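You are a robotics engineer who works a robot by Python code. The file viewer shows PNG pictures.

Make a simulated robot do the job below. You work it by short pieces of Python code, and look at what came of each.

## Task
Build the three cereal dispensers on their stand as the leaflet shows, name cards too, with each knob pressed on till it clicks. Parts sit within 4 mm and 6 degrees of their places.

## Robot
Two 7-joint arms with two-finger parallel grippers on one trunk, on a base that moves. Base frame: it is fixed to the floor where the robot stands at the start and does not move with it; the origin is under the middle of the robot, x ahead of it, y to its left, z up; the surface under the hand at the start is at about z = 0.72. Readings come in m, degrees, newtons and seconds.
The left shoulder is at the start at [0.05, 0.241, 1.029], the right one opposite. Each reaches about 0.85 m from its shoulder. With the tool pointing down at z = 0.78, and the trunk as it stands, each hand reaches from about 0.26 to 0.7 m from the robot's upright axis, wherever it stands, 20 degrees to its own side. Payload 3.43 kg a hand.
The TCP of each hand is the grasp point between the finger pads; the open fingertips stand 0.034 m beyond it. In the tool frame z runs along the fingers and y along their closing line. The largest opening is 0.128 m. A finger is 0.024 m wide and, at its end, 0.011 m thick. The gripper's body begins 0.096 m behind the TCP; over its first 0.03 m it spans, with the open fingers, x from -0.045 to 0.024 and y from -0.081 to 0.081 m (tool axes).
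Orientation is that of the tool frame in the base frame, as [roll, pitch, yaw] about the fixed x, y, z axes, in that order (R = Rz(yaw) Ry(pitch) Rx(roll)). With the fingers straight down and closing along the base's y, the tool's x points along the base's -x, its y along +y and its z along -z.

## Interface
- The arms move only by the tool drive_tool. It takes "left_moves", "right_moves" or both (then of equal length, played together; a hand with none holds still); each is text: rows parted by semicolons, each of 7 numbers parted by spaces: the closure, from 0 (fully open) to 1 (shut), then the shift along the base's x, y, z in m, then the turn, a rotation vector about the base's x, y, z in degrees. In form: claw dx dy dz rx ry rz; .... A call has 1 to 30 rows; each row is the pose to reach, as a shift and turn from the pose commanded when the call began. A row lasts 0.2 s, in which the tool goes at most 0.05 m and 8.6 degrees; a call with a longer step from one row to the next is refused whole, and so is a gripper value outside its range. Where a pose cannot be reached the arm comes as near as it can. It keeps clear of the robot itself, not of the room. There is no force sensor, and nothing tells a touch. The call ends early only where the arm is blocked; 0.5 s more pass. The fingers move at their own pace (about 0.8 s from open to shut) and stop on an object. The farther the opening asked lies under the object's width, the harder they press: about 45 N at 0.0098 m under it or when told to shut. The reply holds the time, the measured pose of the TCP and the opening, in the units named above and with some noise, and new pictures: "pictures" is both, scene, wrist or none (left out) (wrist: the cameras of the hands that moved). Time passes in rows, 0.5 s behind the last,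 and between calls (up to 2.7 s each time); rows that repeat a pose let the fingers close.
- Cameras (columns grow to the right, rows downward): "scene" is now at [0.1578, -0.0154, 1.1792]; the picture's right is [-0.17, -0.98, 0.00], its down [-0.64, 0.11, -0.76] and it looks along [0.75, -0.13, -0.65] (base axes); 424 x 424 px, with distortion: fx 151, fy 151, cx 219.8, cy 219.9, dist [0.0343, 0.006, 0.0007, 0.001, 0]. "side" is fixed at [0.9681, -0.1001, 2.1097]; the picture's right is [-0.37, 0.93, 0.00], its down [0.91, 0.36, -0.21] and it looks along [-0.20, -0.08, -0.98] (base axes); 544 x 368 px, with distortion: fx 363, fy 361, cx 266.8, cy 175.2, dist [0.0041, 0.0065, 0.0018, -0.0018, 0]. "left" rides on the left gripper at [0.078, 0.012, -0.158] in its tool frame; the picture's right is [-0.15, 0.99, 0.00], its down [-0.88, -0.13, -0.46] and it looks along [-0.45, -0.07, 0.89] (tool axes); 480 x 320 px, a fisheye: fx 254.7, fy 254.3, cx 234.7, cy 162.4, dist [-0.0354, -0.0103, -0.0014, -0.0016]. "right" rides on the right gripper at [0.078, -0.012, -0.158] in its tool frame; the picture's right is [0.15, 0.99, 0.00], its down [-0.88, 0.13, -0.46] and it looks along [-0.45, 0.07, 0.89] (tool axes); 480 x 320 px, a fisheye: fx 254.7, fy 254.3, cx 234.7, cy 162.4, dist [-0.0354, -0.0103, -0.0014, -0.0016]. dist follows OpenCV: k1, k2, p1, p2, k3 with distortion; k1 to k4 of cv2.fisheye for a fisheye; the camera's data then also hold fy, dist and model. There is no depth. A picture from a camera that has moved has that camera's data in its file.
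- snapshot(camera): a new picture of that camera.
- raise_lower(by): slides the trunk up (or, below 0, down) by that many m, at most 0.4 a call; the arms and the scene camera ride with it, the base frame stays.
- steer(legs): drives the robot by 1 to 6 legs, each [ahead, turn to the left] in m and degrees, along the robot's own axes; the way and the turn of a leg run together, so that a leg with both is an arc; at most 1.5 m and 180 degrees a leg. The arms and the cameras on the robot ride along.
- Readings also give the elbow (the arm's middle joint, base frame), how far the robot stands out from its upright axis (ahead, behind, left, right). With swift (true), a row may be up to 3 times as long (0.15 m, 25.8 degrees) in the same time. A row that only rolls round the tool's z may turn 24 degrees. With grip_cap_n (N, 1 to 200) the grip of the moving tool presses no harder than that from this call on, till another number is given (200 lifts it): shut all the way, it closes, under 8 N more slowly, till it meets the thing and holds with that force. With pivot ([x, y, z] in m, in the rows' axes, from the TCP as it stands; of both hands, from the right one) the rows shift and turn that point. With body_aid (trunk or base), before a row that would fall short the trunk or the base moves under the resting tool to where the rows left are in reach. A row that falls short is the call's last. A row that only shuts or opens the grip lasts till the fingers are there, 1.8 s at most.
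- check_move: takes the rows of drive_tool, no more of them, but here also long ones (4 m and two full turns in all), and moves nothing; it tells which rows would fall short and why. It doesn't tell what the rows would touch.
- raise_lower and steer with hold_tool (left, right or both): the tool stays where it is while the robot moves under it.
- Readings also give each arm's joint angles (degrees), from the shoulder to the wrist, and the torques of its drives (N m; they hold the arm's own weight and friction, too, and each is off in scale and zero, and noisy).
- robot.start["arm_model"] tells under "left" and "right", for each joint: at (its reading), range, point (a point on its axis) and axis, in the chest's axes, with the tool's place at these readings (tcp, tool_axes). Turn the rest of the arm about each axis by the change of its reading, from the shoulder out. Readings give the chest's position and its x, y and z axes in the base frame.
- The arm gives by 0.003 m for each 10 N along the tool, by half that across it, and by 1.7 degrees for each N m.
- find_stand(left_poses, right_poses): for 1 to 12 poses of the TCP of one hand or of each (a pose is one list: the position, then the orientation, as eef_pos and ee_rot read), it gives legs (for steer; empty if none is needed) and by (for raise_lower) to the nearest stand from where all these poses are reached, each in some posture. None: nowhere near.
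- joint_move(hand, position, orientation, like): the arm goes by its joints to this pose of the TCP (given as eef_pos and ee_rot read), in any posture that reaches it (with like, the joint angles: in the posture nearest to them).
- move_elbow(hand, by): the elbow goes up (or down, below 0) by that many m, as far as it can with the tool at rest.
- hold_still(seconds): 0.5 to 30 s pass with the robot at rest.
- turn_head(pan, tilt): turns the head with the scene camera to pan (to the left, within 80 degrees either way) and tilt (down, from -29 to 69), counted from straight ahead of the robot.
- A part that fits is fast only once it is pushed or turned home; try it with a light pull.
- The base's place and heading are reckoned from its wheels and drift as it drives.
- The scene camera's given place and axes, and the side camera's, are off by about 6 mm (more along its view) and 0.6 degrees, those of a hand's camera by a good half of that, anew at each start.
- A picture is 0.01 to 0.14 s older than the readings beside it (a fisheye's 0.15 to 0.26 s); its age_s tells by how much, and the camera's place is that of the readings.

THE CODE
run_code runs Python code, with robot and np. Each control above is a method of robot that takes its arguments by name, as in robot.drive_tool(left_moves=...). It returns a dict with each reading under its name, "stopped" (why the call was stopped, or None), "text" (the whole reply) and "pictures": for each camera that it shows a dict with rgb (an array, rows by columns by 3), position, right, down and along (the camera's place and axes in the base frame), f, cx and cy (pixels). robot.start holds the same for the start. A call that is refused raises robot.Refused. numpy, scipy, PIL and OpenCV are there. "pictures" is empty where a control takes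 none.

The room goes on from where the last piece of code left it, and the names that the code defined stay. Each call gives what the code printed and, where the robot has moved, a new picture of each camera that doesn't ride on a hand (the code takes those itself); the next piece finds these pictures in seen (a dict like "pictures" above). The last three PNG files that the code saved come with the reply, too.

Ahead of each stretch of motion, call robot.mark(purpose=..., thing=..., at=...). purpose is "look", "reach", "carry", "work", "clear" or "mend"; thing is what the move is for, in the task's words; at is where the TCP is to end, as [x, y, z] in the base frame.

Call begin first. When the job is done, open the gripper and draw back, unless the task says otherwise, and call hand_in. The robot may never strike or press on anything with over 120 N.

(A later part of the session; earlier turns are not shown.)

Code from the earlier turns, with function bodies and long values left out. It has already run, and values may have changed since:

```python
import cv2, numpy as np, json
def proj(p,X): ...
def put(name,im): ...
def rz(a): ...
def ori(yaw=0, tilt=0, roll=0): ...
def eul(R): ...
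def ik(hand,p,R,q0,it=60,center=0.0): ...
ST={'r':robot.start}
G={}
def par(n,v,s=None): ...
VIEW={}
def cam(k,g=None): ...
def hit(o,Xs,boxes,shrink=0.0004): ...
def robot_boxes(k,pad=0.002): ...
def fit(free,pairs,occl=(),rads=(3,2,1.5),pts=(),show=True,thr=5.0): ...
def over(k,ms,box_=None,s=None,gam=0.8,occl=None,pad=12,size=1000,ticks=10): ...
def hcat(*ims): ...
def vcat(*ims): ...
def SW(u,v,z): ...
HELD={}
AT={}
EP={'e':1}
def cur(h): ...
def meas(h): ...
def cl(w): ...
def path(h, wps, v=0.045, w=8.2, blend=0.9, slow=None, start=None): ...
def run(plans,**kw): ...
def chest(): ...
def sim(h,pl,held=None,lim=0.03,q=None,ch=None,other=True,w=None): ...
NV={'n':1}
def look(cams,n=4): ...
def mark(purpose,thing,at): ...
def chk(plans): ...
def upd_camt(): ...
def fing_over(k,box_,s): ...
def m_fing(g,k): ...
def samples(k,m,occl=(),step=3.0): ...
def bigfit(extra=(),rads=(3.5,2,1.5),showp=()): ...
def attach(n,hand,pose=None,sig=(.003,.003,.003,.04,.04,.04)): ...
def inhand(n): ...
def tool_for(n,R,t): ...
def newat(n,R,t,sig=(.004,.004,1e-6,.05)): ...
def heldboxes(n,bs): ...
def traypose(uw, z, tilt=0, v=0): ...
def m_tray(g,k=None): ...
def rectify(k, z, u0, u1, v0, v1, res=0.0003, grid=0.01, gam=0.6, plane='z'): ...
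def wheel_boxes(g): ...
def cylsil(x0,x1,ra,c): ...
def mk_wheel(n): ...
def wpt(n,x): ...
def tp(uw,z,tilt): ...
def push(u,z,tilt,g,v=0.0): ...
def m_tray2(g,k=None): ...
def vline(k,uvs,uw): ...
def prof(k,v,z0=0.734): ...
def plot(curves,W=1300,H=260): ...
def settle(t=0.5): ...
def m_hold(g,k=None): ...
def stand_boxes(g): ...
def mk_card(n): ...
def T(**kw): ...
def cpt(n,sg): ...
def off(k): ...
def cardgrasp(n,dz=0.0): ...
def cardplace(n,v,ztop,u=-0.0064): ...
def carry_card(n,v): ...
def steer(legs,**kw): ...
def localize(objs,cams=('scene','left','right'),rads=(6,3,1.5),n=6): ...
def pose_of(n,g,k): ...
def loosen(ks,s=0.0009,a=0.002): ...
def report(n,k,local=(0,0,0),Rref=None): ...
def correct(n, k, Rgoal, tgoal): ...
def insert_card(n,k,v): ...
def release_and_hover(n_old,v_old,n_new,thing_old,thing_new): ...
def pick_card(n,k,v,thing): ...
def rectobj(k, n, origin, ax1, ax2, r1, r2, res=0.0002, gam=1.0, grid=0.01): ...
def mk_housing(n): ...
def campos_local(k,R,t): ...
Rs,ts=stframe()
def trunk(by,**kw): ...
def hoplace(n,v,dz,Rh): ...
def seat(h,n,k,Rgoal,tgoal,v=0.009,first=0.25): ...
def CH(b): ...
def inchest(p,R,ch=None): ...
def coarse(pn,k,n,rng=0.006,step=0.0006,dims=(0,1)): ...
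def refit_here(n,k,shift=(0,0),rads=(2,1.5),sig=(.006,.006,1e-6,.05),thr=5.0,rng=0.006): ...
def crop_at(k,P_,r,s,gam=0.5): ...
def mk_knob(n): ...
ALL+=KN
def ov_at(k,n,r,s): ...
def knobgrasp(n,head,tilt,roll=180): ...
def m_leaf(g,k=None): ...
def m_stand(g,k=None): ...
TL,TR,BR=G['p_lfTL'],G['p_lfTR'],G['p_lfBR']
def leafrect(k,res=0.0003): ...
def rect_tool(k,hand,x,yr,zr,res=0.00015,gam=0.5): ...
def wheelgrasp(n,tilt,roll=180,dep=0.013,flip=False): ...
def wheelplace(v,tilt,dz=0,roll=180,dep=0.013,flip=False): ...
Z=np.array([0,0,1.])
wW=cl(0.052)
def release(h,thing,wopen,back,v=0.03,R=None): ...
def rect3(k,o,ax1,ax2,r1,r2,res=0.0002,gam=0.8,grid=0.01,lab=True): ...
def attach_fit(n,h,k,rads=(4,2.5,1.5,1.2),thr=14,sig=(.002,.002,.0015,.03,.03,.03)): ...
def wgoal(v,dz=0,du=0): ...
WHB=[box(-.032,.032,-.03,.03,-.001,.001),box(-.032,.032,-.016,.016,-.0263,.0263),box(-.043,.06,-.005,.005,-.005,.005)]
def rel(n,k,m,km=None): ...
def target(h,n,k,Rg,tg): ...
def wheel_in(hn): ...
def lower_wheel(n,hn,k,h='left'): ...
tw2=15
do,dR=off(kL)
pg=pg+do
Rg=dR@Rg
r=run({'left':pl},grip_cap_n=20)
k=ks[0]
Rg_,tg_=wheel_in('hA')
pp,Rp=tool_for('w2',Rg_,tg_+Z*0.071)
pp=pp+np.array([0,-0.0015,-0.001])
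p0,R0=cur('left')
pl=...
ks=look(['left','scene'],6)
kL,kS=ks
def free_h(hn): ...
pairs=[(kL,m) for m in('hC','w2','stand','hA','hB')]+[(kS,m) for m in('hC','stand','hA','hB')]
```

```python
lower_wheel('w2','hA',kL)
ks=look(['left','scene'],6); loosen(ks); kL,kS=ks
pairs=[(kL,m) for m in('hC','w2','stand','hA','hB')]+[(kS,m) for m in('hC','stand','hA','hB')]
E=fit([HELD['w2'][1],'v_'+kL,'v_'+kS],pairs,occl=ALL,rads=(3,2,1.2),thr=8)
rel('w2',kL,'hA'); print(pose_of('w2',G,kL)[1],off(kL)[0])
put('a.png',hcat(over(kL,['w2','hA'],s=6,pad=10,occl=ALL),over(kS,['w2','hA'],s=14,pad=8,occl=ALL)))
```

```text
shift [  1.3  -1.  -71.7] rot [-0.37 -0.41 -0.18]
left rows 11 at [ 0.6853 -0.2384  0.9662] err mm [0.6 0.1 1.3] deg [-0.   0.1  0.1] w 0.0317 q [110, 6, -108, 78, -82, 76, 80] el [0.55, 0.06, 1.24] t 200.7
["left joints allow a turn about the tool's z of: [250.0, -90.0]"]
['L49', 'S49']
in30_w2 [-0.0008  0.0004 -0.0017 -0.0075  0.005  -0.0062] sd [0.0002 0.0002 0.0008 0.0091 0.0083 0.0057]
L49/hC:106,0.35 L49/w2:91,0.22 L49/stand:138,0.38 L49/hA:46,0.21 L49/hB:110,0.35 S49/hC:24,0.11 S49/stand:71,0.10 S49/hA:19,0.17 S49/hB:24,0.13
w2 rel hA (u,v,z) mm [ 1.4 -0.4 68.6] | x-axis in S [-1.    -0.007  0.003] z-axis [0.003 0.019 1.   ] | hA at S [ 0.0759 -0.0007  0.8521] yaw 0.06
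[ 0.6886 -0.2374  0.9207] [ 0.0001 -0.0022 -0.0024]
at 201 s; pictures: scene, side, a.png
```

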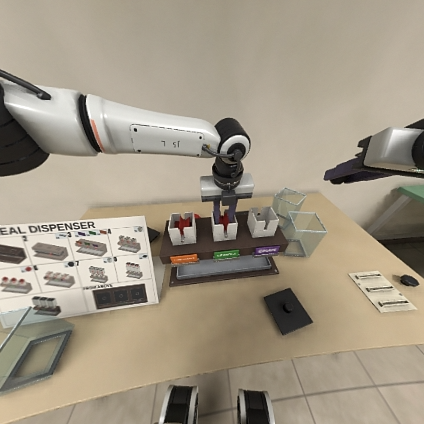

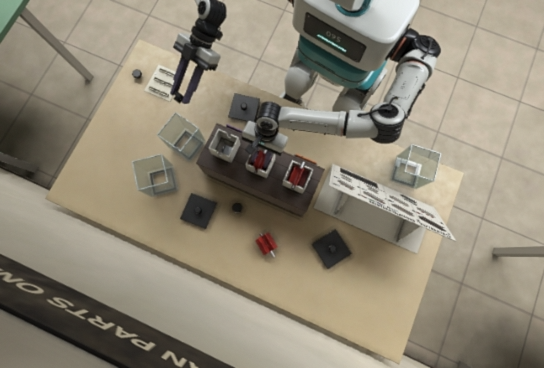

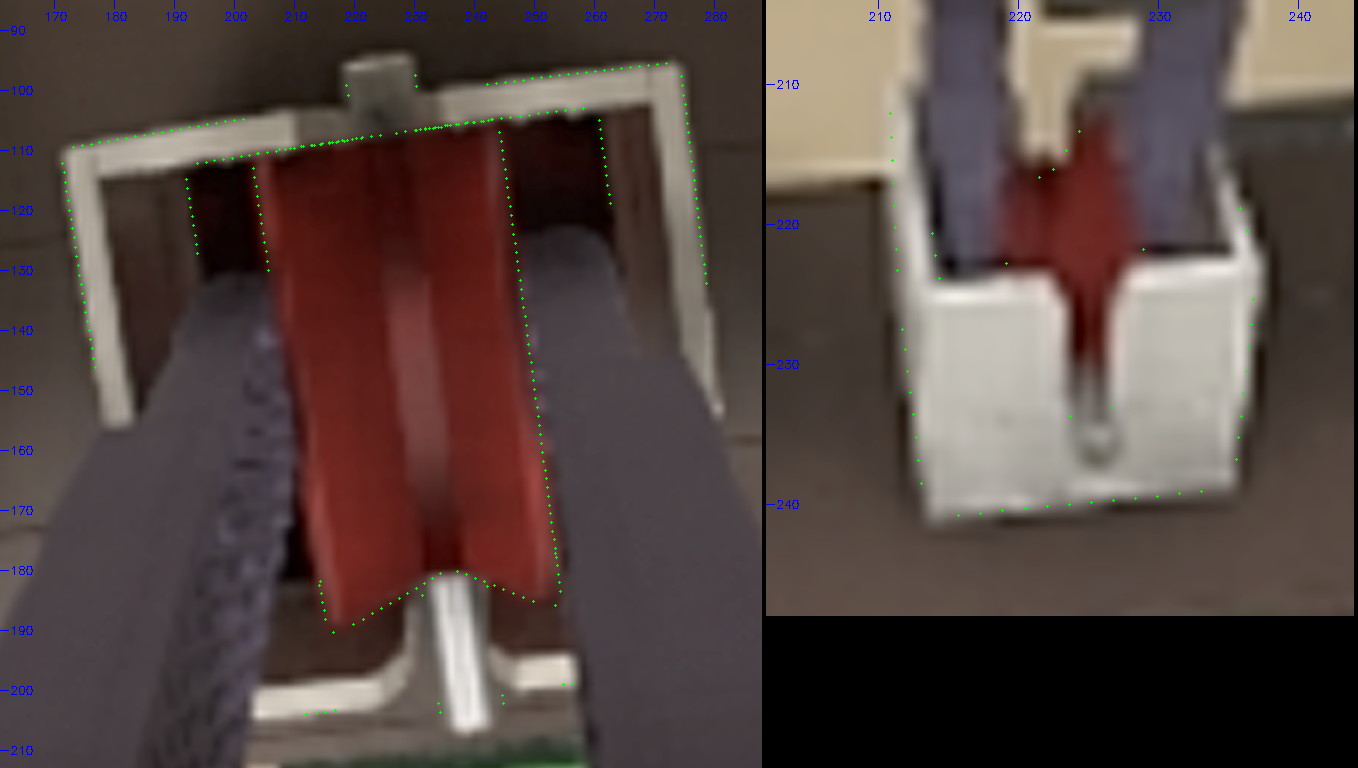

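```python
cp,cR=chest(); 
def chat(th,z=None,xy=None):
    c=cp.copy() if xy is None else np.array([xy[0],xy[1],cp[2]])
    if z: c[2]=z
    return c,rz(th)
def q_after_turn(h,p,R,th0,th1,q=None,z=None):
    q=np.array(ST['r'][h+'_joint angles'] if q is None else q,float)
    for th in np.linspace(th0,th1,12):
        c,Rc=chat(th,z); q,err=ik(h,Rc.T@(p-c),Rc.T@R,q,12,0.03)
    return q,err
p0,R0=cur('left'); pu=p0+Z*0.05
for th in(-46,-52):
  q,err=q_after_turn('left',pu,R0,-11.8,th); print('=== th',th,q.round(),err); ch=chat(th)
  for t3 in(0,-10):
    pg,Rg=wheelgrasp('w3',t3)
    pl=path('left',[(np.array([0.80,-0.18,1.0]),ori(-55,3,180),cl(0.045)),(pg+Z*0.12,ori(-110,t3,180),wW),(pg-Rg[:,2]*0.05,Rg),(pg,Rg)],start=(pu,R0))
    q1=sim('left',pl,ch=ch,q=q,other=False,w=0.05)
    pp,Rp=wheelplace(-0.1348,t3)
    pl=path('left',[(pg+Z*0.06,Rg),(np.array([0.85,-0.24,1.0]),ori(-75,t3,180)),(pp+Z*0.085+np.array([0.03,0.02,0]),ori(-15,t3,180)),(pp+Z*0.07,Rp),(pp,Rp)],start=(pg,Rg))
    q1=sim('left',pl,ch=ch,q=q1,other=False,w=0.032)
    for hd in (-22,):
        pk,Rk=knobgrasp('kC',hd,0)
        pl=path('left',[(pp+Z*0.05,Rp),(np.array([0.80,-0.31,1.01]),ori(-12,0,180)),(pk+Z*0.12,Rk),(pk,Rk)],start=(pp,Rp))
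        q2=sim('left',pl,ch=ch,q=q1,other=False,w=0.055)
print(pk,eul(Rk),inhand('kB'))
```

```text
=== th -46 [ 122.   57. -109.  114.  -86.   93.   98.] 3.6357312184305406e-06
left n 19 ikerr 0.0000@7 margin 21 j6@7 qend [81, 52, -98, 40, -82, 76, -92] el [0.68, 0.02, 1.1] | finger-w3 9@18, finger-hA 13@4
   max step [5, 3, 1, 7, 1, 4, 13] min [81, 52, -109, 40, -86, 76, -92] max [122, 66, -98, 114, -81, 94, 98]
left n 21 ikerr 0.0000@12 margin 16 j6@12 qend [105, 34, -103, 80, -77, 88, 88] el [0.66, -0.07, 1.2] | finger-w3 2@0, finger-hB 8@18
   max step [4, 2, 1, 4, 1, 4, 12] min [81, 33, -103, 40, -86, 76, -92] max [111, 56, -96, 80, -74, 99, 88]
left n 13 ikerr 0.0000@4 margin 20 j6@3 qend [80, 39, -101, 50, -85, 71, 34] el [0.67, -0.05, 1.09] | finger-hB 1@0, finger-table 5@12, finger-kC 9@11, body-stand 18@12
   max step [5, 2, 1, 5, 1, 4, 10] min [80, 34, -103, 50, -85, 71, 34] max [109, 44, -101, 80, -75, 95, 88]
left n 20 ikerr 0.0000@8 margin 20 j6@8 qend [83, 52, -102, 49, -92, 75, -81] el [0.68, 0.02, 1.11] | finger-w3 9@19, finger-hA 14@4
   max step [4, 2, 1, 6, 1, 5, 12] min [83, 52, -109, 49, -92, 75, -81] max [122, 66, -102, 114, -82, 95, 98]
left n 21 ikerr 0.0000@12 margin 7 j6@11 qend [103, 33, -103, 69, -68, 91, 79] el [0.66, -0.08, 1.2] | finger-w3 0@0, finger-hB 8@18
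   max step [4, 3, 1, 4, 3, 5, 11] min [83, 31, -103, 48, -94, 75, -81] max [109, 54, -98, 69, -66, 108, 79]
left n 13 ikerr 0.0000@2 margin 19 j6@3 qend [80, 39, -102, 50, -84, 71, 34] el [0.67, -0.05, 1.09] | finger-hB 1@0, finger-table 5@12, finger-kC 9@11, body-stand 18@12
   max step [5, 2, 1, 3, 3, 4, 7] min [80, 33, -105, 50, -84, 71, 34] max [108, 43, -102, 69, -67, 96, 79]
=== th -52 [ 124.   67. -109.  119.  -87.   97.   99.] 4.726640658848384e-06
left n 19 ikerr 0.0000@7 margin 17 j6@7 qend [81, 65, -100, 50, -81, 74, -89] el [0.69, 0.03, 1.11] | finger-w3 9@18, finger-hA 13@4
   max step [5, 3, 1, 6, 1, 5, 13] min [81, 65, -109, 50, -88, 74, -89] max [124, 77, -100, 119, -81, 98, 99]
left n 21 ikerr 0.0000@11 margin 13 j6@12 qend [105, 45, -102, 87, -79, 90, 91] el [0.68, -0.07, 1.2] | finger-w3 2@0, finger-hB 8@18
   max step [4, 2, 1, 4, 2, 4, 12] min [81, 44, -102, 50, -88, 74, -89] max [112, 68, -93, 87, -76, 102, 91]
left n 13 ikerr 0.0000@4 margin 18 j6@3 qend [80, 51, -101, 60, -86, 70, 38] el [0.69, -0.04, 1.1] | finger-hB 1@0, finger-table 5@12, finger-kC 9@11, body-stand 18@12
   max step [5, 2, 1, 4, 1, 5, 10] min [80, 44, -103, 60, -86, 70, 38] max [110, 55, -100, 87, -77, 97, 91]
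left n 20 ikerr 0.0000@8 margin 17 j6@8 qend [83, 64, -103, 58, -92, 74, -78] el [0.69, 0.03, 1.12] | finger-w3 9@19, finger-hA 14@4
   max step [5, 3, 1, 5, 1, 5, 13] min [83, 64, -109, 58, -93, 74, -78] max [124, 77, -102, 119, -85, 98, 99]
left n 21 ikerr 0.0000@12 margin 6 j6@10 qend [105, 44, -103, 78, -69, 91, 83] el [0.68, -0.08, 1.19] | finger-w3 0@0, finger-hB 8@18
   max step [4, 3, 1, 3, 3, 5, 11] min [83, 42, -103, 58, -95, 74, -78] max [111, 66, -97, 78, -67, 109, 83]
left n 13 ikerr 0.0000@3 margin 18 j6@3 qend [80, 51, -102, 60, -85, 70, 38] el [0.69, -0.04, 1.1] | finger-hB 1@0, finger-table 5@12, finger-kC 9@11, body-stand 18@12
   max step [5, 3, 1, 3, 4, 5, 8] min [80, 44, -105, 60, -85, 70, 38] max [110, 55, -102, 78, -69, 97, 83]
[ 0.8461 -0.2714  0.7598] [180.0, 0.0, -22.0] (array([[ 0.887 , -0.    ,  0.4617],
       [-0.    , -1.    , -0.    ],
       [ 0.4617, -0.    , -0.887 ]]), array([-0.0087, -0.    ,  0.0411]))
at 201 s; pictures: none, as the robot has not moved
```

```python
Rg_,tg_=wheel_in('hA'); newat('w2',Rg_,tg_,sig=(.002,.001,.001,.02))
release('left','paddle wheel',cl(0.039),Z*0.052,v=0.022)
mark('reach','paddle wheel',wheelgrasp('w3',0)[0])
r=steer([[0,-35.3]],hold_tool='left')
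print(r['text'] if r else ST['r']['text'])
```

```text
left rows 5 at [ 0.6855 -0.2392  1.0185] err mm [ 0.8 -0.7  1.6] deg [-0.2  0.2  0.1] w 0.0384 q [114, 6, -104, 76, -78, 81, 77] el [0.55, 0.06, 1.26] t 202.8
["left joints allow a turn about the tool's z of: [250.0, -100.0]"]
left [0.6872, -0.2392, 1.0171] [179.3, -14.9, -2.3] w 0.0384 q [129.2, 57.4, -116.9, 115.3, -83.7, 89.5, 98.0] el [0.6608, 0.0651, 1.2501]
right [0.3026, -0.7034, 1.1142] [169.4, 51.2, 118.9] w 0.0383 q [116.0, 70.3, -93.5, 126.4, -114.4, 73.4, -111.4] el [-0.1119, -0.5978, 1.1928]
base [0.1671, -0.1251, -47.4] chest [0.1645, -0.1257, 1.1398] t 208.8 head [2.0, 41.9]
clock: 208.8
left_eef_pos: [0.6872, -0.2392, 1.0171]
left_ee_rot: [179.3, -14.9, -2.3]
left_grip_width: 0.0384
left_joint angles: [129.2, 57.4, -116.9, 115.3, -83.7, 89.5, 98.0]
left_joint torques: [7.93, -5.06, 8.85, -2.63, -0.29, 0.06, 0.15]
left_elbow: [0.6608, 0.0651, 1.2501]
right_eef_pos: [0.3026, -0.7034, 1.1142]
right_ee_rot: [169.4, 51.2, 118.9]
right_grip_width: 0.0383
right_joint angles: [116.0, 70.3, -93.5, 126.4, -114.4, 73.4, -111.4]
right_joint torques: [8.52, -3.16, 4.63, -1.25, -0.74, -0.28, 0.01]
right_elbow: [-0.1119, -0.5978, 1.1928]
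trunk travel left (down, up): [-0.311, 0.09]
robot x, y, heading: [0.1671, -0.1251, -47.4]
stands out: [0.555, 0.28, 0.562, 0.588]
chest position: [0.1645, -0.1257, 1.1398]
chest axes: [[0.6766, -0.7364, 0.0], [0.7364, 0.6766, 0.0], [0.0, 0.0, 1.0]]
head pan, tilt: [2.0, 41.9]
at 209 s; pictures: scene, side
```

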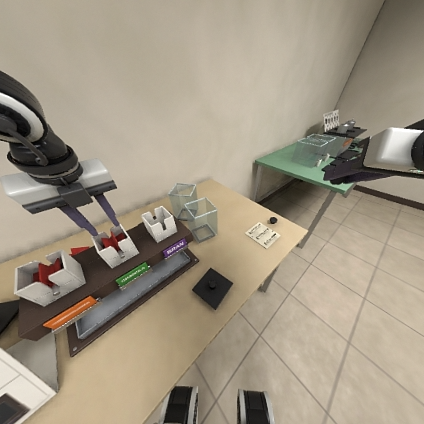

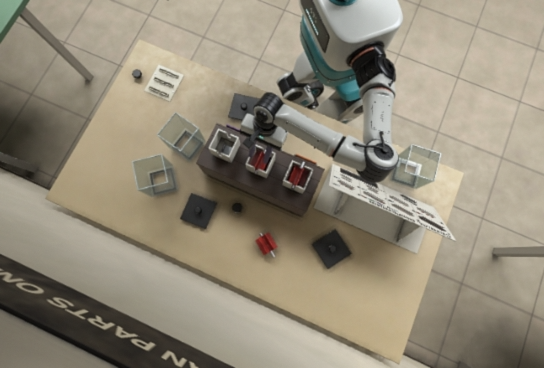

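```python
o=localize(['stand','hA','hB','hC','lA','lB'],cams=('scene','left'))
print(o if not isinstance(o,list) or isinstance(o[0],str) else '', EP, G['e%d'%EP['e']])
kS,kL='S%d'%NV['n'],'L%d'%NV['n']
put('a.png',over(kS,['stand','hA','hB','hC','lA','w1','w2'],s=4.5,occl=ALL))
put('b.png',over(kL,['stand','hA','hB','hC','lB','w1','w2','kC','w3'],box_=(0,0,480,320),s=3,occl=ALL))
```

```text
['S50', 'L50']
e6 [-0.0034 -0.0006 -0.0004] sd [0.0004 0.0005 0.0013]
S50/stand:107,0.07 S50/hA:28,0.11 S50/hB:24,0.15 S50/hC:51,0.23 S50/lA:34,0.05 S50/lB:1,0.45 L50/stand:122,0.63 L50/hA:36,0.21 L50/hB:75,0.25 L50/hC:65,0.33 L50/lA:16,1.00 L50/lB:30,0.21
['S50', 'L50'] {'e': 6} [-0.0034 -0.0006 -0.0004]
at 209 s; pictures: a.png, b.png
```

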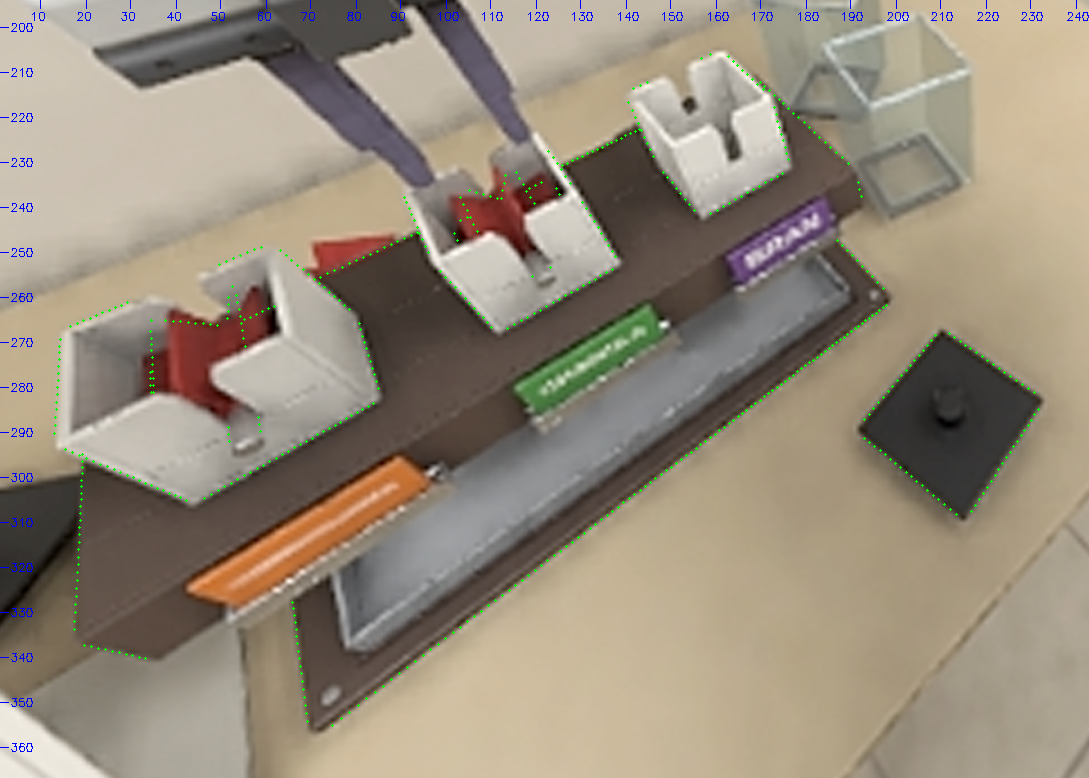

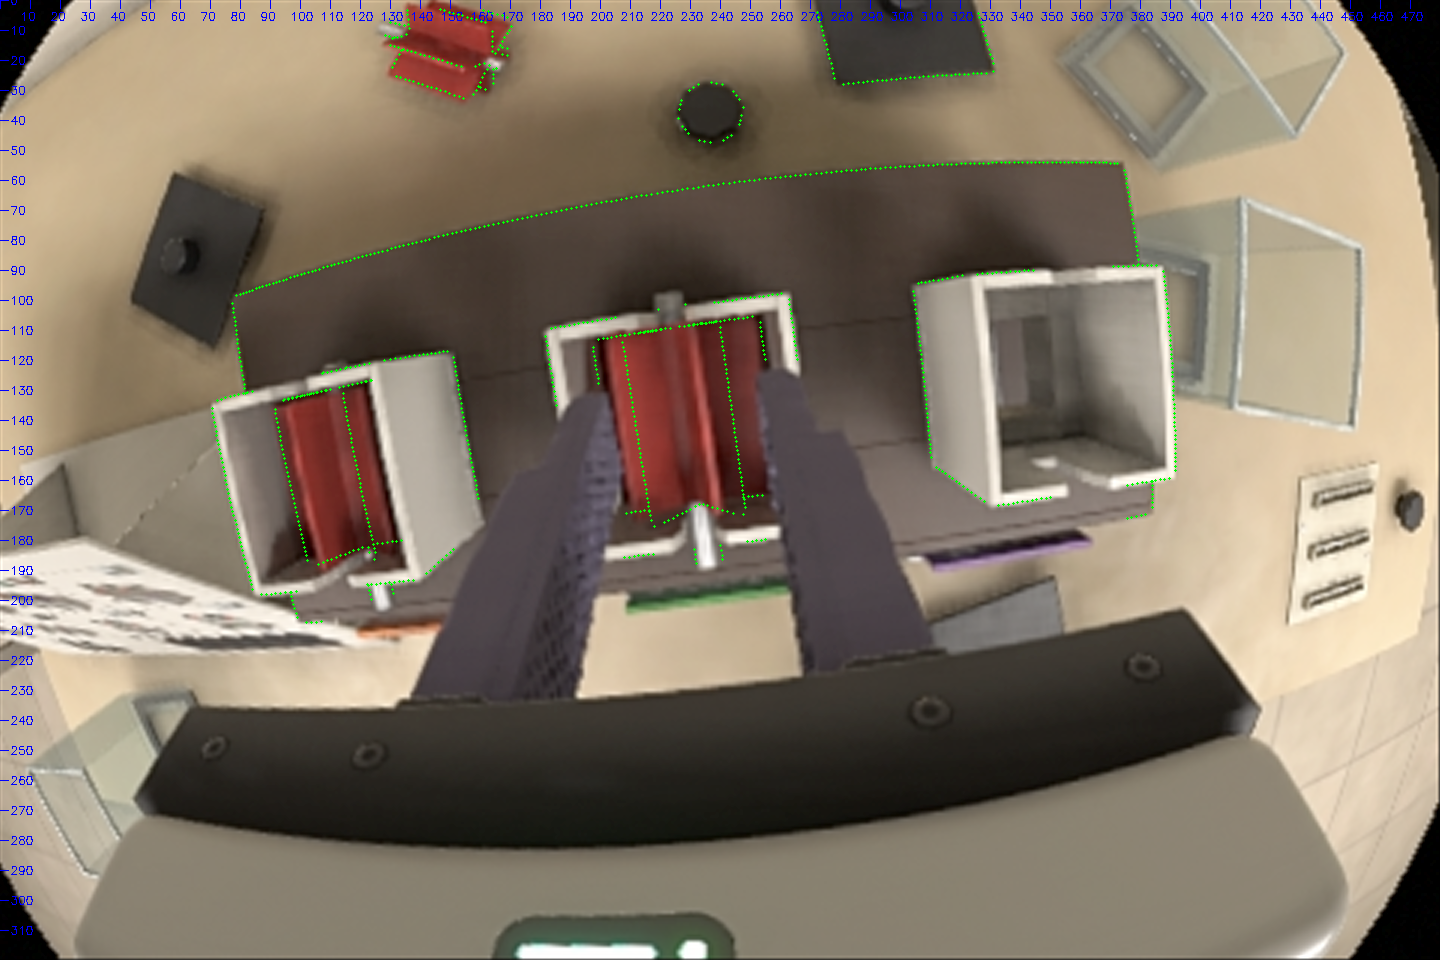

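```python
tw3=0; pg,Rg=wheelgrasp('w3',tw3)
p0,R0=cur('left'); print(p0,meas('left')[0])
pl=path('left',[(np.array([0.80,-0.19,1.005]),ori(-50,5,180),cl(0.045)),(pg+np.array([-0.02,-0.01,0.13]),ori(-105,0,180),wW),(pg-Rg[:,2]*0.05,Rg)]); pl.append(pl[-1])
sim('left',pl,lim=0.04); chk({'left':pl})
mark('reach','paddle wheel',pg); run({'left':pl})
ks=look(['left'],4); loosen(ks); kL=ks[0]
refit_here('w3',kL,thr=14,rng=0.01)
put('a.png',over(kL,['w3','stand','hA','hB','lB','kC'],box_=(0,0,480,320),s=2.8,occl=ALL))
```

```text
[ 0.6838 -0.2398  1.0171] [ 0.6838 -0.2398  1.0171]
left n 19 ikerr 0.0000@7 margin 23 j6@6 qend [88, 58, -100, 48, -83, 80, -89] el [0.68, 0.04, 1.13] | finger-hA 19@3, finger-w2 32@3, finger-w3 39@17
   max step [4, 3, 2, 5, 1, 3, 13] min [88, 57, -117, 48, -85, 80, -89] max [129, 68, -100, 115, -82, 92, 98]
check: every row is in reach
left rows 19 at [ 0.9314 -0.1232  0.844 ] err mm [ 0.8 -2.  -0.3] deg [-0.1  0.1 -0.1] w 0.052 q [94, 56, -115, 47, -73, 76, -90] el [0.69, 0.03, 1.15] t 212.7
["left joints allow a turn about the tool's z of: [80.0, -260.0]"]
['L51']
coarse [0.002  0.0002]
at33_w3 [ 0.9324 -0.121   0.0263  0.9141] sd [0.0001 0.0002 0.     0.0052]
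L51/w3:76,0.24
at 213 s; pictures: scene, side, a.png
```

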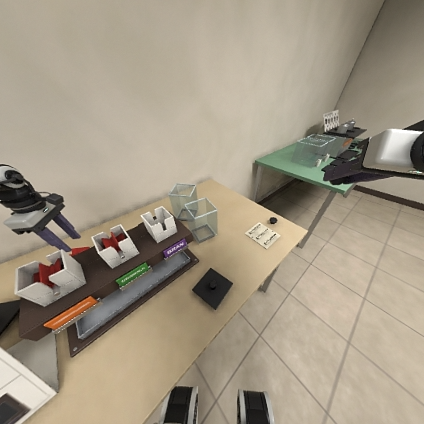

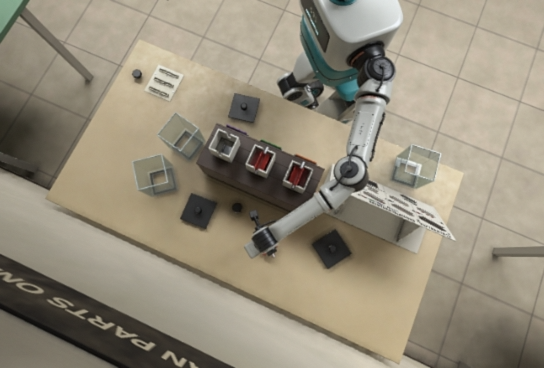

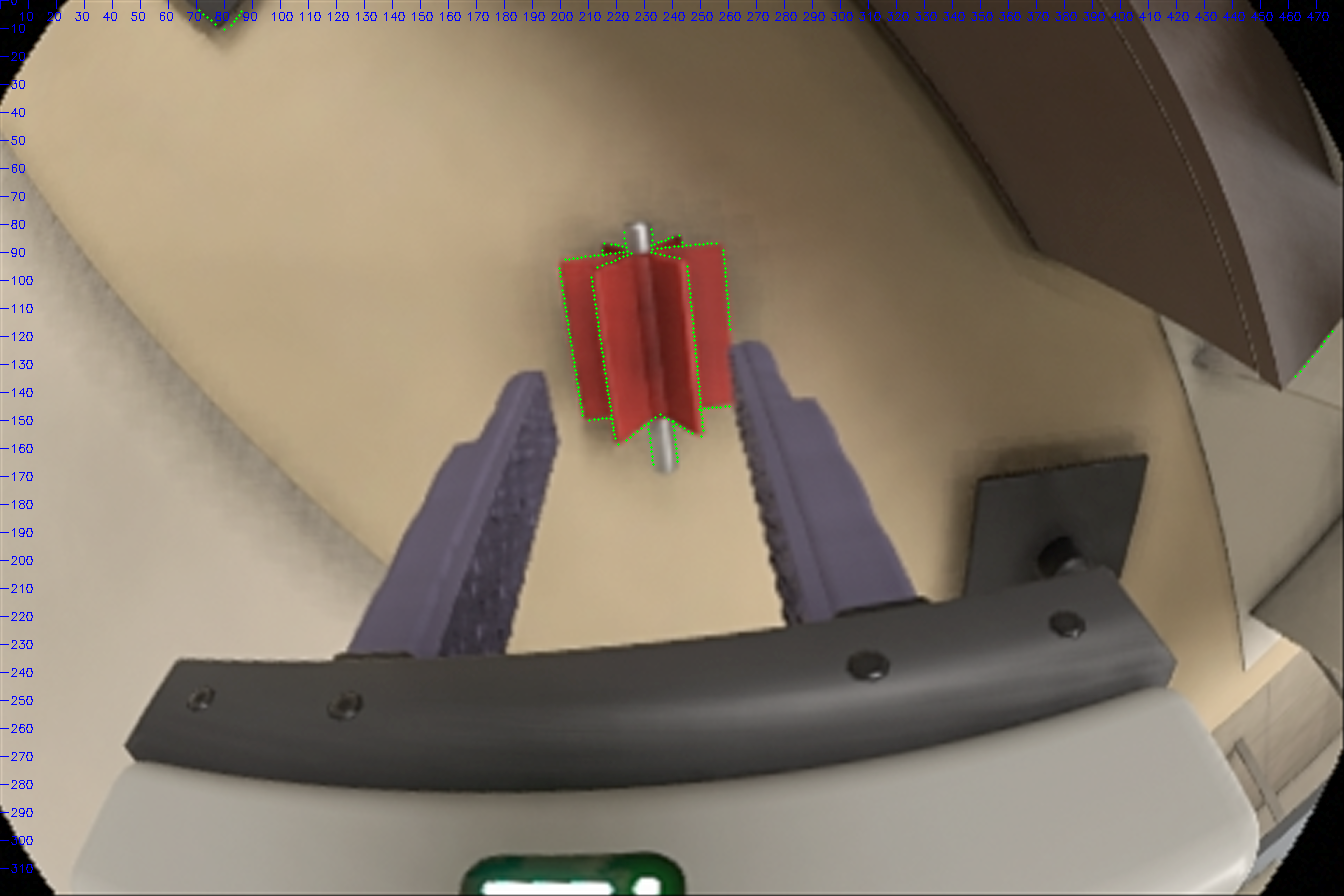

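```python
do,dR=off(kL); print(do)
pg,Rg=wheelgrasp('w3',tw3); pg=pg+do; Rg=dR@Rg
pl=path('left',[(pg,Rg,cl(0.046),0.02)],blend=0.6)
sim('left',pl,lim=0.02)
pl.append((pg,Rg,1.0))
mark('reach','paddle wheel',pg); r=run({'left':pl},grip_cap_n=20)
assert 0.029<r['left_grip_width']<0.034
ks=look(['left'],4); loosen(ks); k=ks[0]
attach_fit('w3','left',k); print(inhand('w3'))
put('a.png',over(k,['w3'],s=6,pad=20))
Rg_,tg_=wheel_in('hB')
pp,Rp=tool_for('w3',Rg_,tg_+Z*0.071); pp=pp+np.array([0,-0.001,-0.001]); print(pp,eul(Rp))
p0,R0=cur('left')
pl=path('left',[(p0+np.array([-0.003,-0.005,0.05]),R0),(np.array([0.865,-0.22,1.0]),ori(-75,tw3,180)),(pp+np.array([0.04,0.025,0.016]),ori(-17,tw3,180)),(pp+Z*0.010,Rp),(pp,Rp,None,0.02)]); pl.append(pl[-1])
sim('left',pl,held=heldboxes('w3',WHB),w=0.032); chk({'left':pl})
```

```text
[-0.0026  0.0019 -0.0003]
left n 5 ikerr 0.0000@0 margin 39 j3@3 qend [84, 56, -107, 44, -77, 72, -93] el [0.68, 0.03, 1.12] | finger-w3 4@4
   max step [3, 1, 2, 1, 1, 1, 1] min [84, 56, -115, 44, -77, 72, -93] max [94, 57, -107, 48, -73, 76, -90]
left rows 6 at [ 0.9309 -0.1205  0.7936] err mm [ 1.1 -1.3 -0.4] deg [-0.2 -0.  -0.2] w 0.0319 q [87, 55, -114, 44, -71, 71, -94] el [0.69, 0.02, 1.12] t 215.6
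["left joints allow a turn about the tool's z of: [80.0, -270.0]"]
['L52']
in34_w3 [-0.0007 -0.0006  0.0013  0.0284 -0.0061  0.013 ] sd [0.0003 0.0002 0.0007 0.0084 0.0126 0.0043]
L52/w3:59,0.36
(array([[-0.9999, -0.015 ,  0.0039],
       [-0.0149,  0.9995,  0.0285],
       [-0.0043,  0.0284, -0.9996]]), array([-0.0007, -0.0006,  0.0488]))
[ 0.6829 -0.3712  1.0375] [178.37, -0.22, -1.29]
left n 21 ikerr 0.0000@14 margin 17 j6@14 qend [114, 36, -103, 79, -72, 93, 88] el [0.66, -0.07, 1.24] | held-hB 6@19, held-table 7@0, held-hA 20@13
   max step [4, 3, 2, 4, 3, 4, 12] min [87, 36, -114, 44, -81, 71, -94] max [114, 58, -103, 79, -71, 98, 88]
check: every row is in reach
at 216 s; pictures: scene, side, a.png
```

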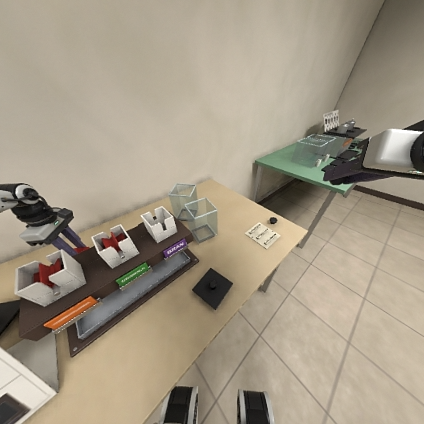

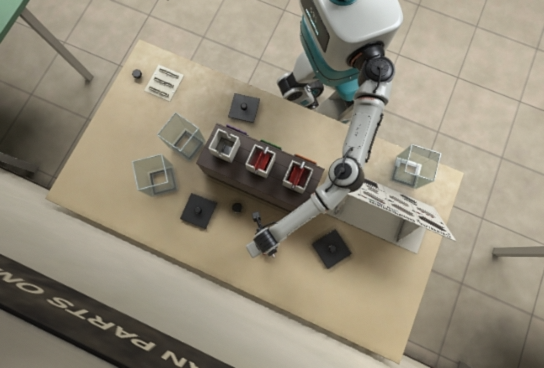

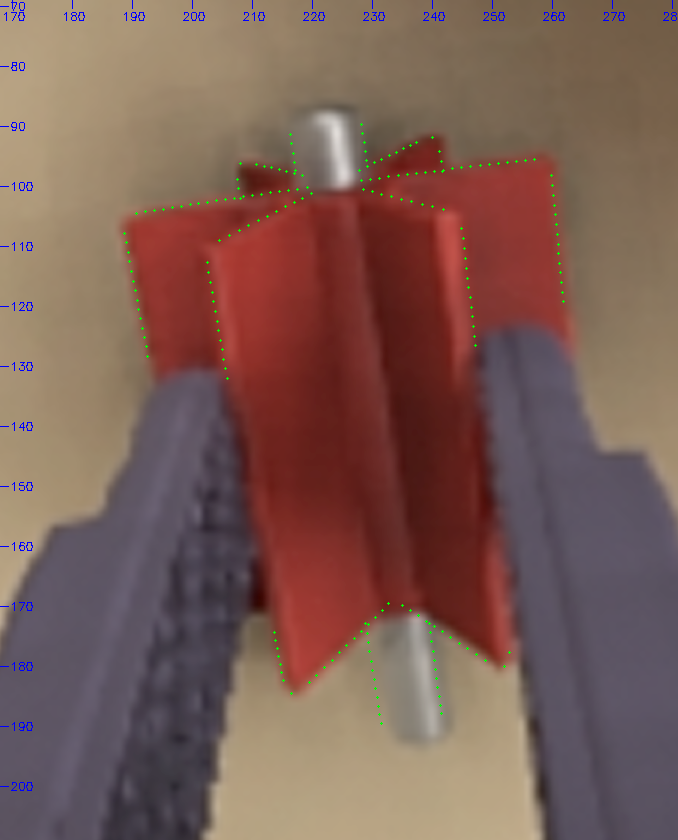

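```python
pn=HELD['w3'][1]; R0h=HELD['w3'][2]
# pads align the wheel: axle in the tool's x-z plane, centred
Rfix=np.diag([-1.,1,-1]); HELD['w3']=(HELD['w3'][0],pn,Rfix,HELD['w3'][3]); VIEW['L52']['held']=dict(HELD)
par(pn,np.zeros(6),[.002,.0003,.0015,.006,.02,.003])
E=fit([pn],[('L52','w3')],occl=ALL,rads=(2,1.5,1.2),thr=10); print(inhand('w3'))
pp,Rp=tool_for('w3',Rg_,tg_+Z*0.071); pp=pp+np.array([0,-0.001,-0.001])
pl=path('left',[(p0+np.array([-0.003,-0.005,0.05]),R0),(np.array([0.868,-0.22,1.005]),ori(-75,tw3,180)),(pp+np.array([0.04,0.025,0.016]),ori(-17,tw3,180)),(pp+Z*0.010,Rp),(pp,Rp,None,0.02)]); pl.append(pl[-1])
sim('left',pl,held=heldboxes('w3',WHB),w=0.032)
mark('carry','paddle wheel',tool_for('w3',Rg_,tg_)[0]); run({'left':pl})
ks=look(['left','scene'],6); loosen(ks); kL,kS=ks
free_h('hB')
pairs=[(kL,m) for m in('w3','stand','hA','hB')]+[(kS,m) for m in('hC','stand','hA','hB')]
E=fit([AT['hB'],HELD['w3'][1],'v_'+kL,'v_'+kS],pairs,occl=ALL,rads=(3,2,1.2),thr=8)
rel('w3',kL,'hB'); print(off(kL)[0])
put('a.png',hcat(over(kL,['w3','hB'],s=6,pad=10,occl=ALL),over(kS,['w3','hB'],s=12,pad=8,occl=ALL)))
```

```text
in34_w3 [-0.0004 -0.0001  0.0006  0.0035 -0.0007 -0.0003] sd [0.0002 0.0001 0.0006 0.0047 0.0103 0.0025]
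L52/w3:73,0.24
(array([[-1.    ,  0.0003,  0.0007],
       [ 0.0003,  1.    ,  0.0035],
       [-0.0007,  0.0035, -1.    ]]), array([-0.0004, -0.0001,  0.0481]))
left n 21 ikerr 0.0000@14 margin 17 j6@13 qend [114, 34, -104, 77, -71, 94, 87] el [0.66, -0.07, 1.24] | held-hB 6@19, held-table 8@0, held-hA 22@13
   max step [4, 3, 2, 4, 3, 4, 12] min [87, 34, -114, 44, -81, 71, -94] max [114, 58, -103, 77, -71, 98, 87]
left rows 21 at [ 0.6849 -0.3729  1.0375] err mm [ 2.2 -1.   0.7] deg [0. 0. 0.] w 0.0319 q [122, 32, -118, 77, -62, 88, 83] el [0.65, -0.07, 1.28] t 220.0
["left joints allow a turn about the tool's z of: [260.0, -100.0]"]
['L53', 'S53']
at35_hB [ 0.6822 -0.3713  0.1311  3.1017] sd [0.0003 0.0002 0.0003 0.007 ]
in34_w3 [-0.0001 -0.     -0.0001  0.0021 -0.0162 -0.0014] sd [0.0002 0.0001 0.0007 0.0044 0.0111 0.0023]
L53/w3:91,0.28 L53/stand:53,0.28 L53/hA:77,0.22 L53/hB:51,0.16 S53/hC:51,0.21 S53/stand:108,0.09 S53/hA:33,0.10 S53/hB:21,0.09
w3 rel hB (u,v,z) mm [  0.3   0.8 138.6] | x-axis in S [-1.    -0.002  0.018] z-axis [0.018 0.002 1.   ] | hB at S [ 0.076  -0.1352  0.8521] yaw -0.14
[-0.0001 -0.0015 -0.0014]
at 220 s; pictures: scene, side, a.png
```

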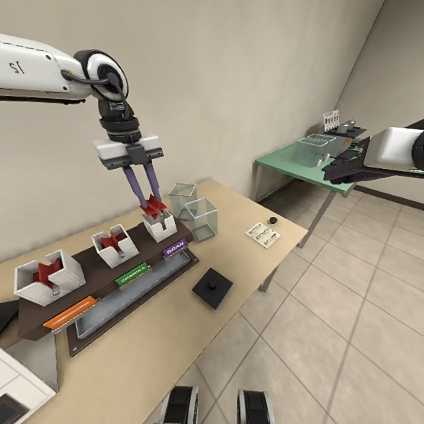

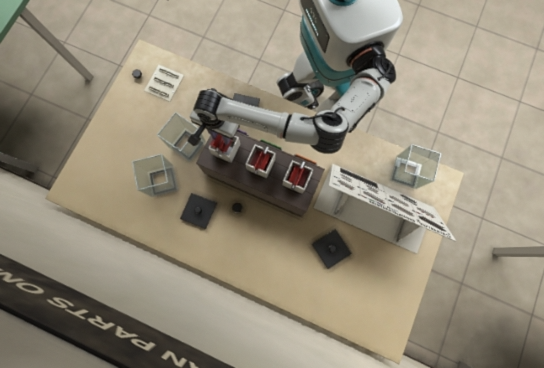

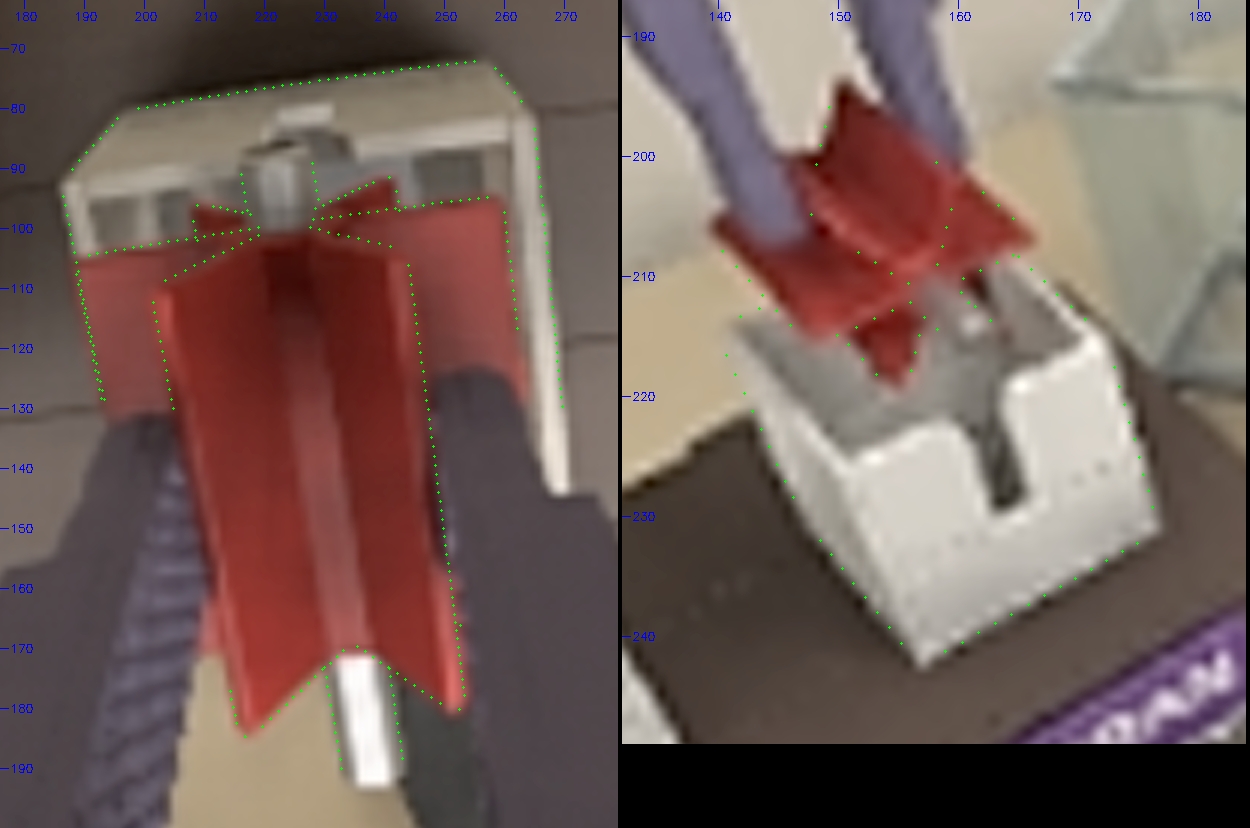

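```python
G[pn][4]=-0.002
lower_wheel('w3','hB',kL)
ks=look(['left','scene'],6); loosen(ks); kL,kS=ks
pairs=[(kL,m) for m in('w3','stand','hA','hB')]+[(kS,m) for m in('hC','stand','hA','hB')]
E=fit(['v_'+kL,'v_'+kS],pairs,occl=ALL,rads=(3,2,1.2),thr=8)
rel('w3',kL,'hB'); print(pose_of('w3',G,kL)[1],off(kL)[0])
put('a.png',hcat(over(kL,['w3','hB'],s=6,pad=10,occl=ALL),over(kS,['w3','hB'],s=14,pad=8,occl=ALL)))
```

```text
shift [ -0.5  -0.9 -72. ] rot [ 0.12 -0.21 -0.26]
left rows 11 at [ 0.6828 -0.3745  0.9659] err mm [ 0.6 -1.7  1.1] deg [-0.   0.1  0.2] w 0.0319 q [117, 32, -122, 81, -65, 78, 85] el [0.66, -0.08, 1.25] t 222.2
["left joints allow a turn about the tool's z of: [260.0, -90.0]"]
['L54', 'S54']
L54/w3:55,0.26 L54/stand:52,0.20 L54/hA:130,0.23 L54/hB:78,0.17 S54/hC:52,0.20 S54/stand:107,0.10 S54/hA:33,0.11 S54/hB:20,0.07
w3 rel hB (u,v,z) mm [ 0.3 -0.4 66.7] | x-axis in S [-1.    -0.003  0.003] z-axis [ 0.003 -0.001  1.   ] | hB at S [ 0.076  -0.1352  0.8521] yaw -0.14
[ 0.6825 -0.3717  0.9188] [-0.0005 -0.0011 -0.0015]
at 222 s; pictures: scene, side, a.png
```

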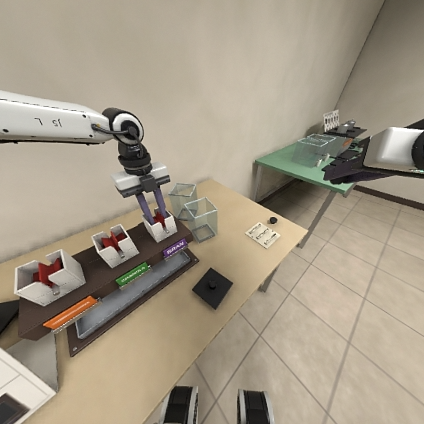

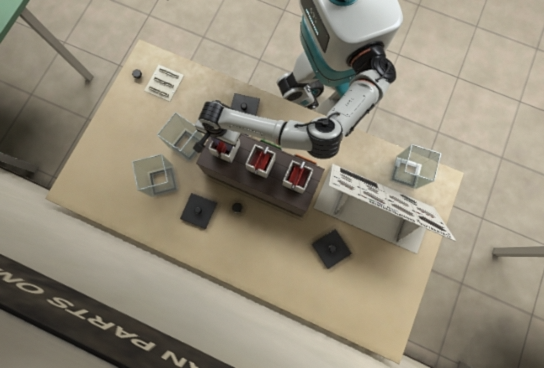

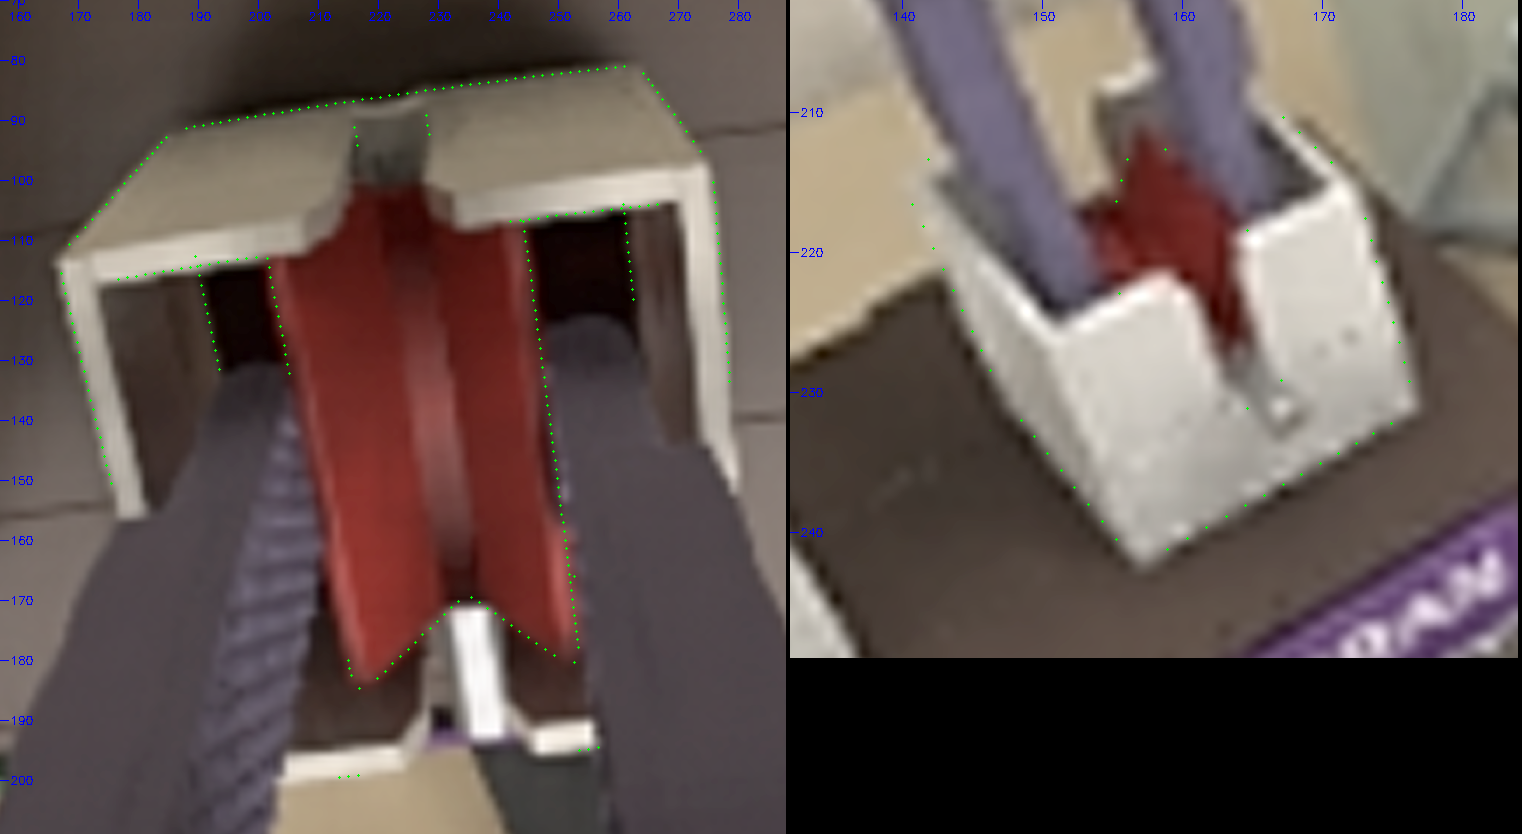

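```python
res=[]
for k,v in VIEW.items():
    q=cam(k)
    for j,vv in enumerate((0.1348,0,-0.1348)):
        t=SW(0.0761,vv,0.881); d=t-q['position']; uv=proj(q,t[None])[0]; H,W=q['rgb'].shape[:2]
        hn=['hC','hA','hB'][j]; Rh,th_=pose_of(hn,G,k)
        if np.linalg.norm(th_[:2]-t[:2])<0.1: continue
        if d@q['along']>0.05 and 20<uv[0]<W-20 and 20<uv[1]<H-20 and not hit(q['position'],t[None],robot_boxes(k))[0]: res.append((round(float(np.linalg.norm(d)/q['f']*1000),2),k,j,(Rs.T@d/-d[2]).round(2).tolist()))
res.sort(); print(res[:14])
ims=[crop_at(k,SW(0.0761,(0.1348,0,-0.1348)[j],0.881),45,5,0.45) for _,k,j,_ in res[:6]]
put('a.png',vcat(hcat(*ims[:3]),hcat(*ims[3:])))
acc=[]
def leafcrop(k,u0,u1,v0,v1,res=0.0001):
    ax=(TR-TL); W=np.linalg.norm(ax); ax=ax/W; ay=BR-TR; H=np.linalg.norm(ay); ay=ay/H
    uu,vv=np.meshgrid(np.arange(u0,u1,res),np.arange(v0,v1,res))
    uv=proj(cam(k),(TL+uu[...,None]*ax+vv[...,None]*ay).reshape(-1,3)).reshape(*uu.shape,2).astype(np.float32)
    return cv2.remap(VIEW[k]['img'],uv[...,0],uv[...,1],cv2.INTER_CUBIC)
ims=[leafcrop(k,0.228,0.39,0.212,0.293,0.00012) for k in('L5','L42')]
put('b.png',vcat(*[np.clip(255*(np.clip(i,0,255)/160)**0.7,0,255).astype(np.uint8) for i in ims]))
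```

```text
[(0.81, 'R10', 0, [10.79, 3.36, -1.0]), (0.81, 'R11', 0, [11.36, 3.5, -1.0]), (0.81, 'R12', 0, [11.48, 3.55, -1.0]), (0.82, 'R10', 1, [10.79, -4.09, -1.0]), (0.82, 'R9', 0, [11.83, 3.64, -1.0]), (0.83, 'R11', 1, [11.36, -4.26, -1.0]), (0.83, 'R12', 1, [11.48, -4.34, -1.0]), (0.84, 'R9', 1, [11.83, -4.34, -1.0]), (1.06, 'R28', 2, [0.33, -0.52, -1.0]), (1.12, 'R28', 0, [0.33, 0.65, -1.0]), (1.2, 'R27', 2, [0.29, -0.46, -1.0]), (1.24, 'R27', 0, [0.29, 0.55, -1.0]), (1.45, 'R29', 2, [0.03, -0.06, -1.0]), (1.66, 'R35', 0, [0.52, 1.89, -1.0])]
at 222 s; pictures: a.png, b.png
```

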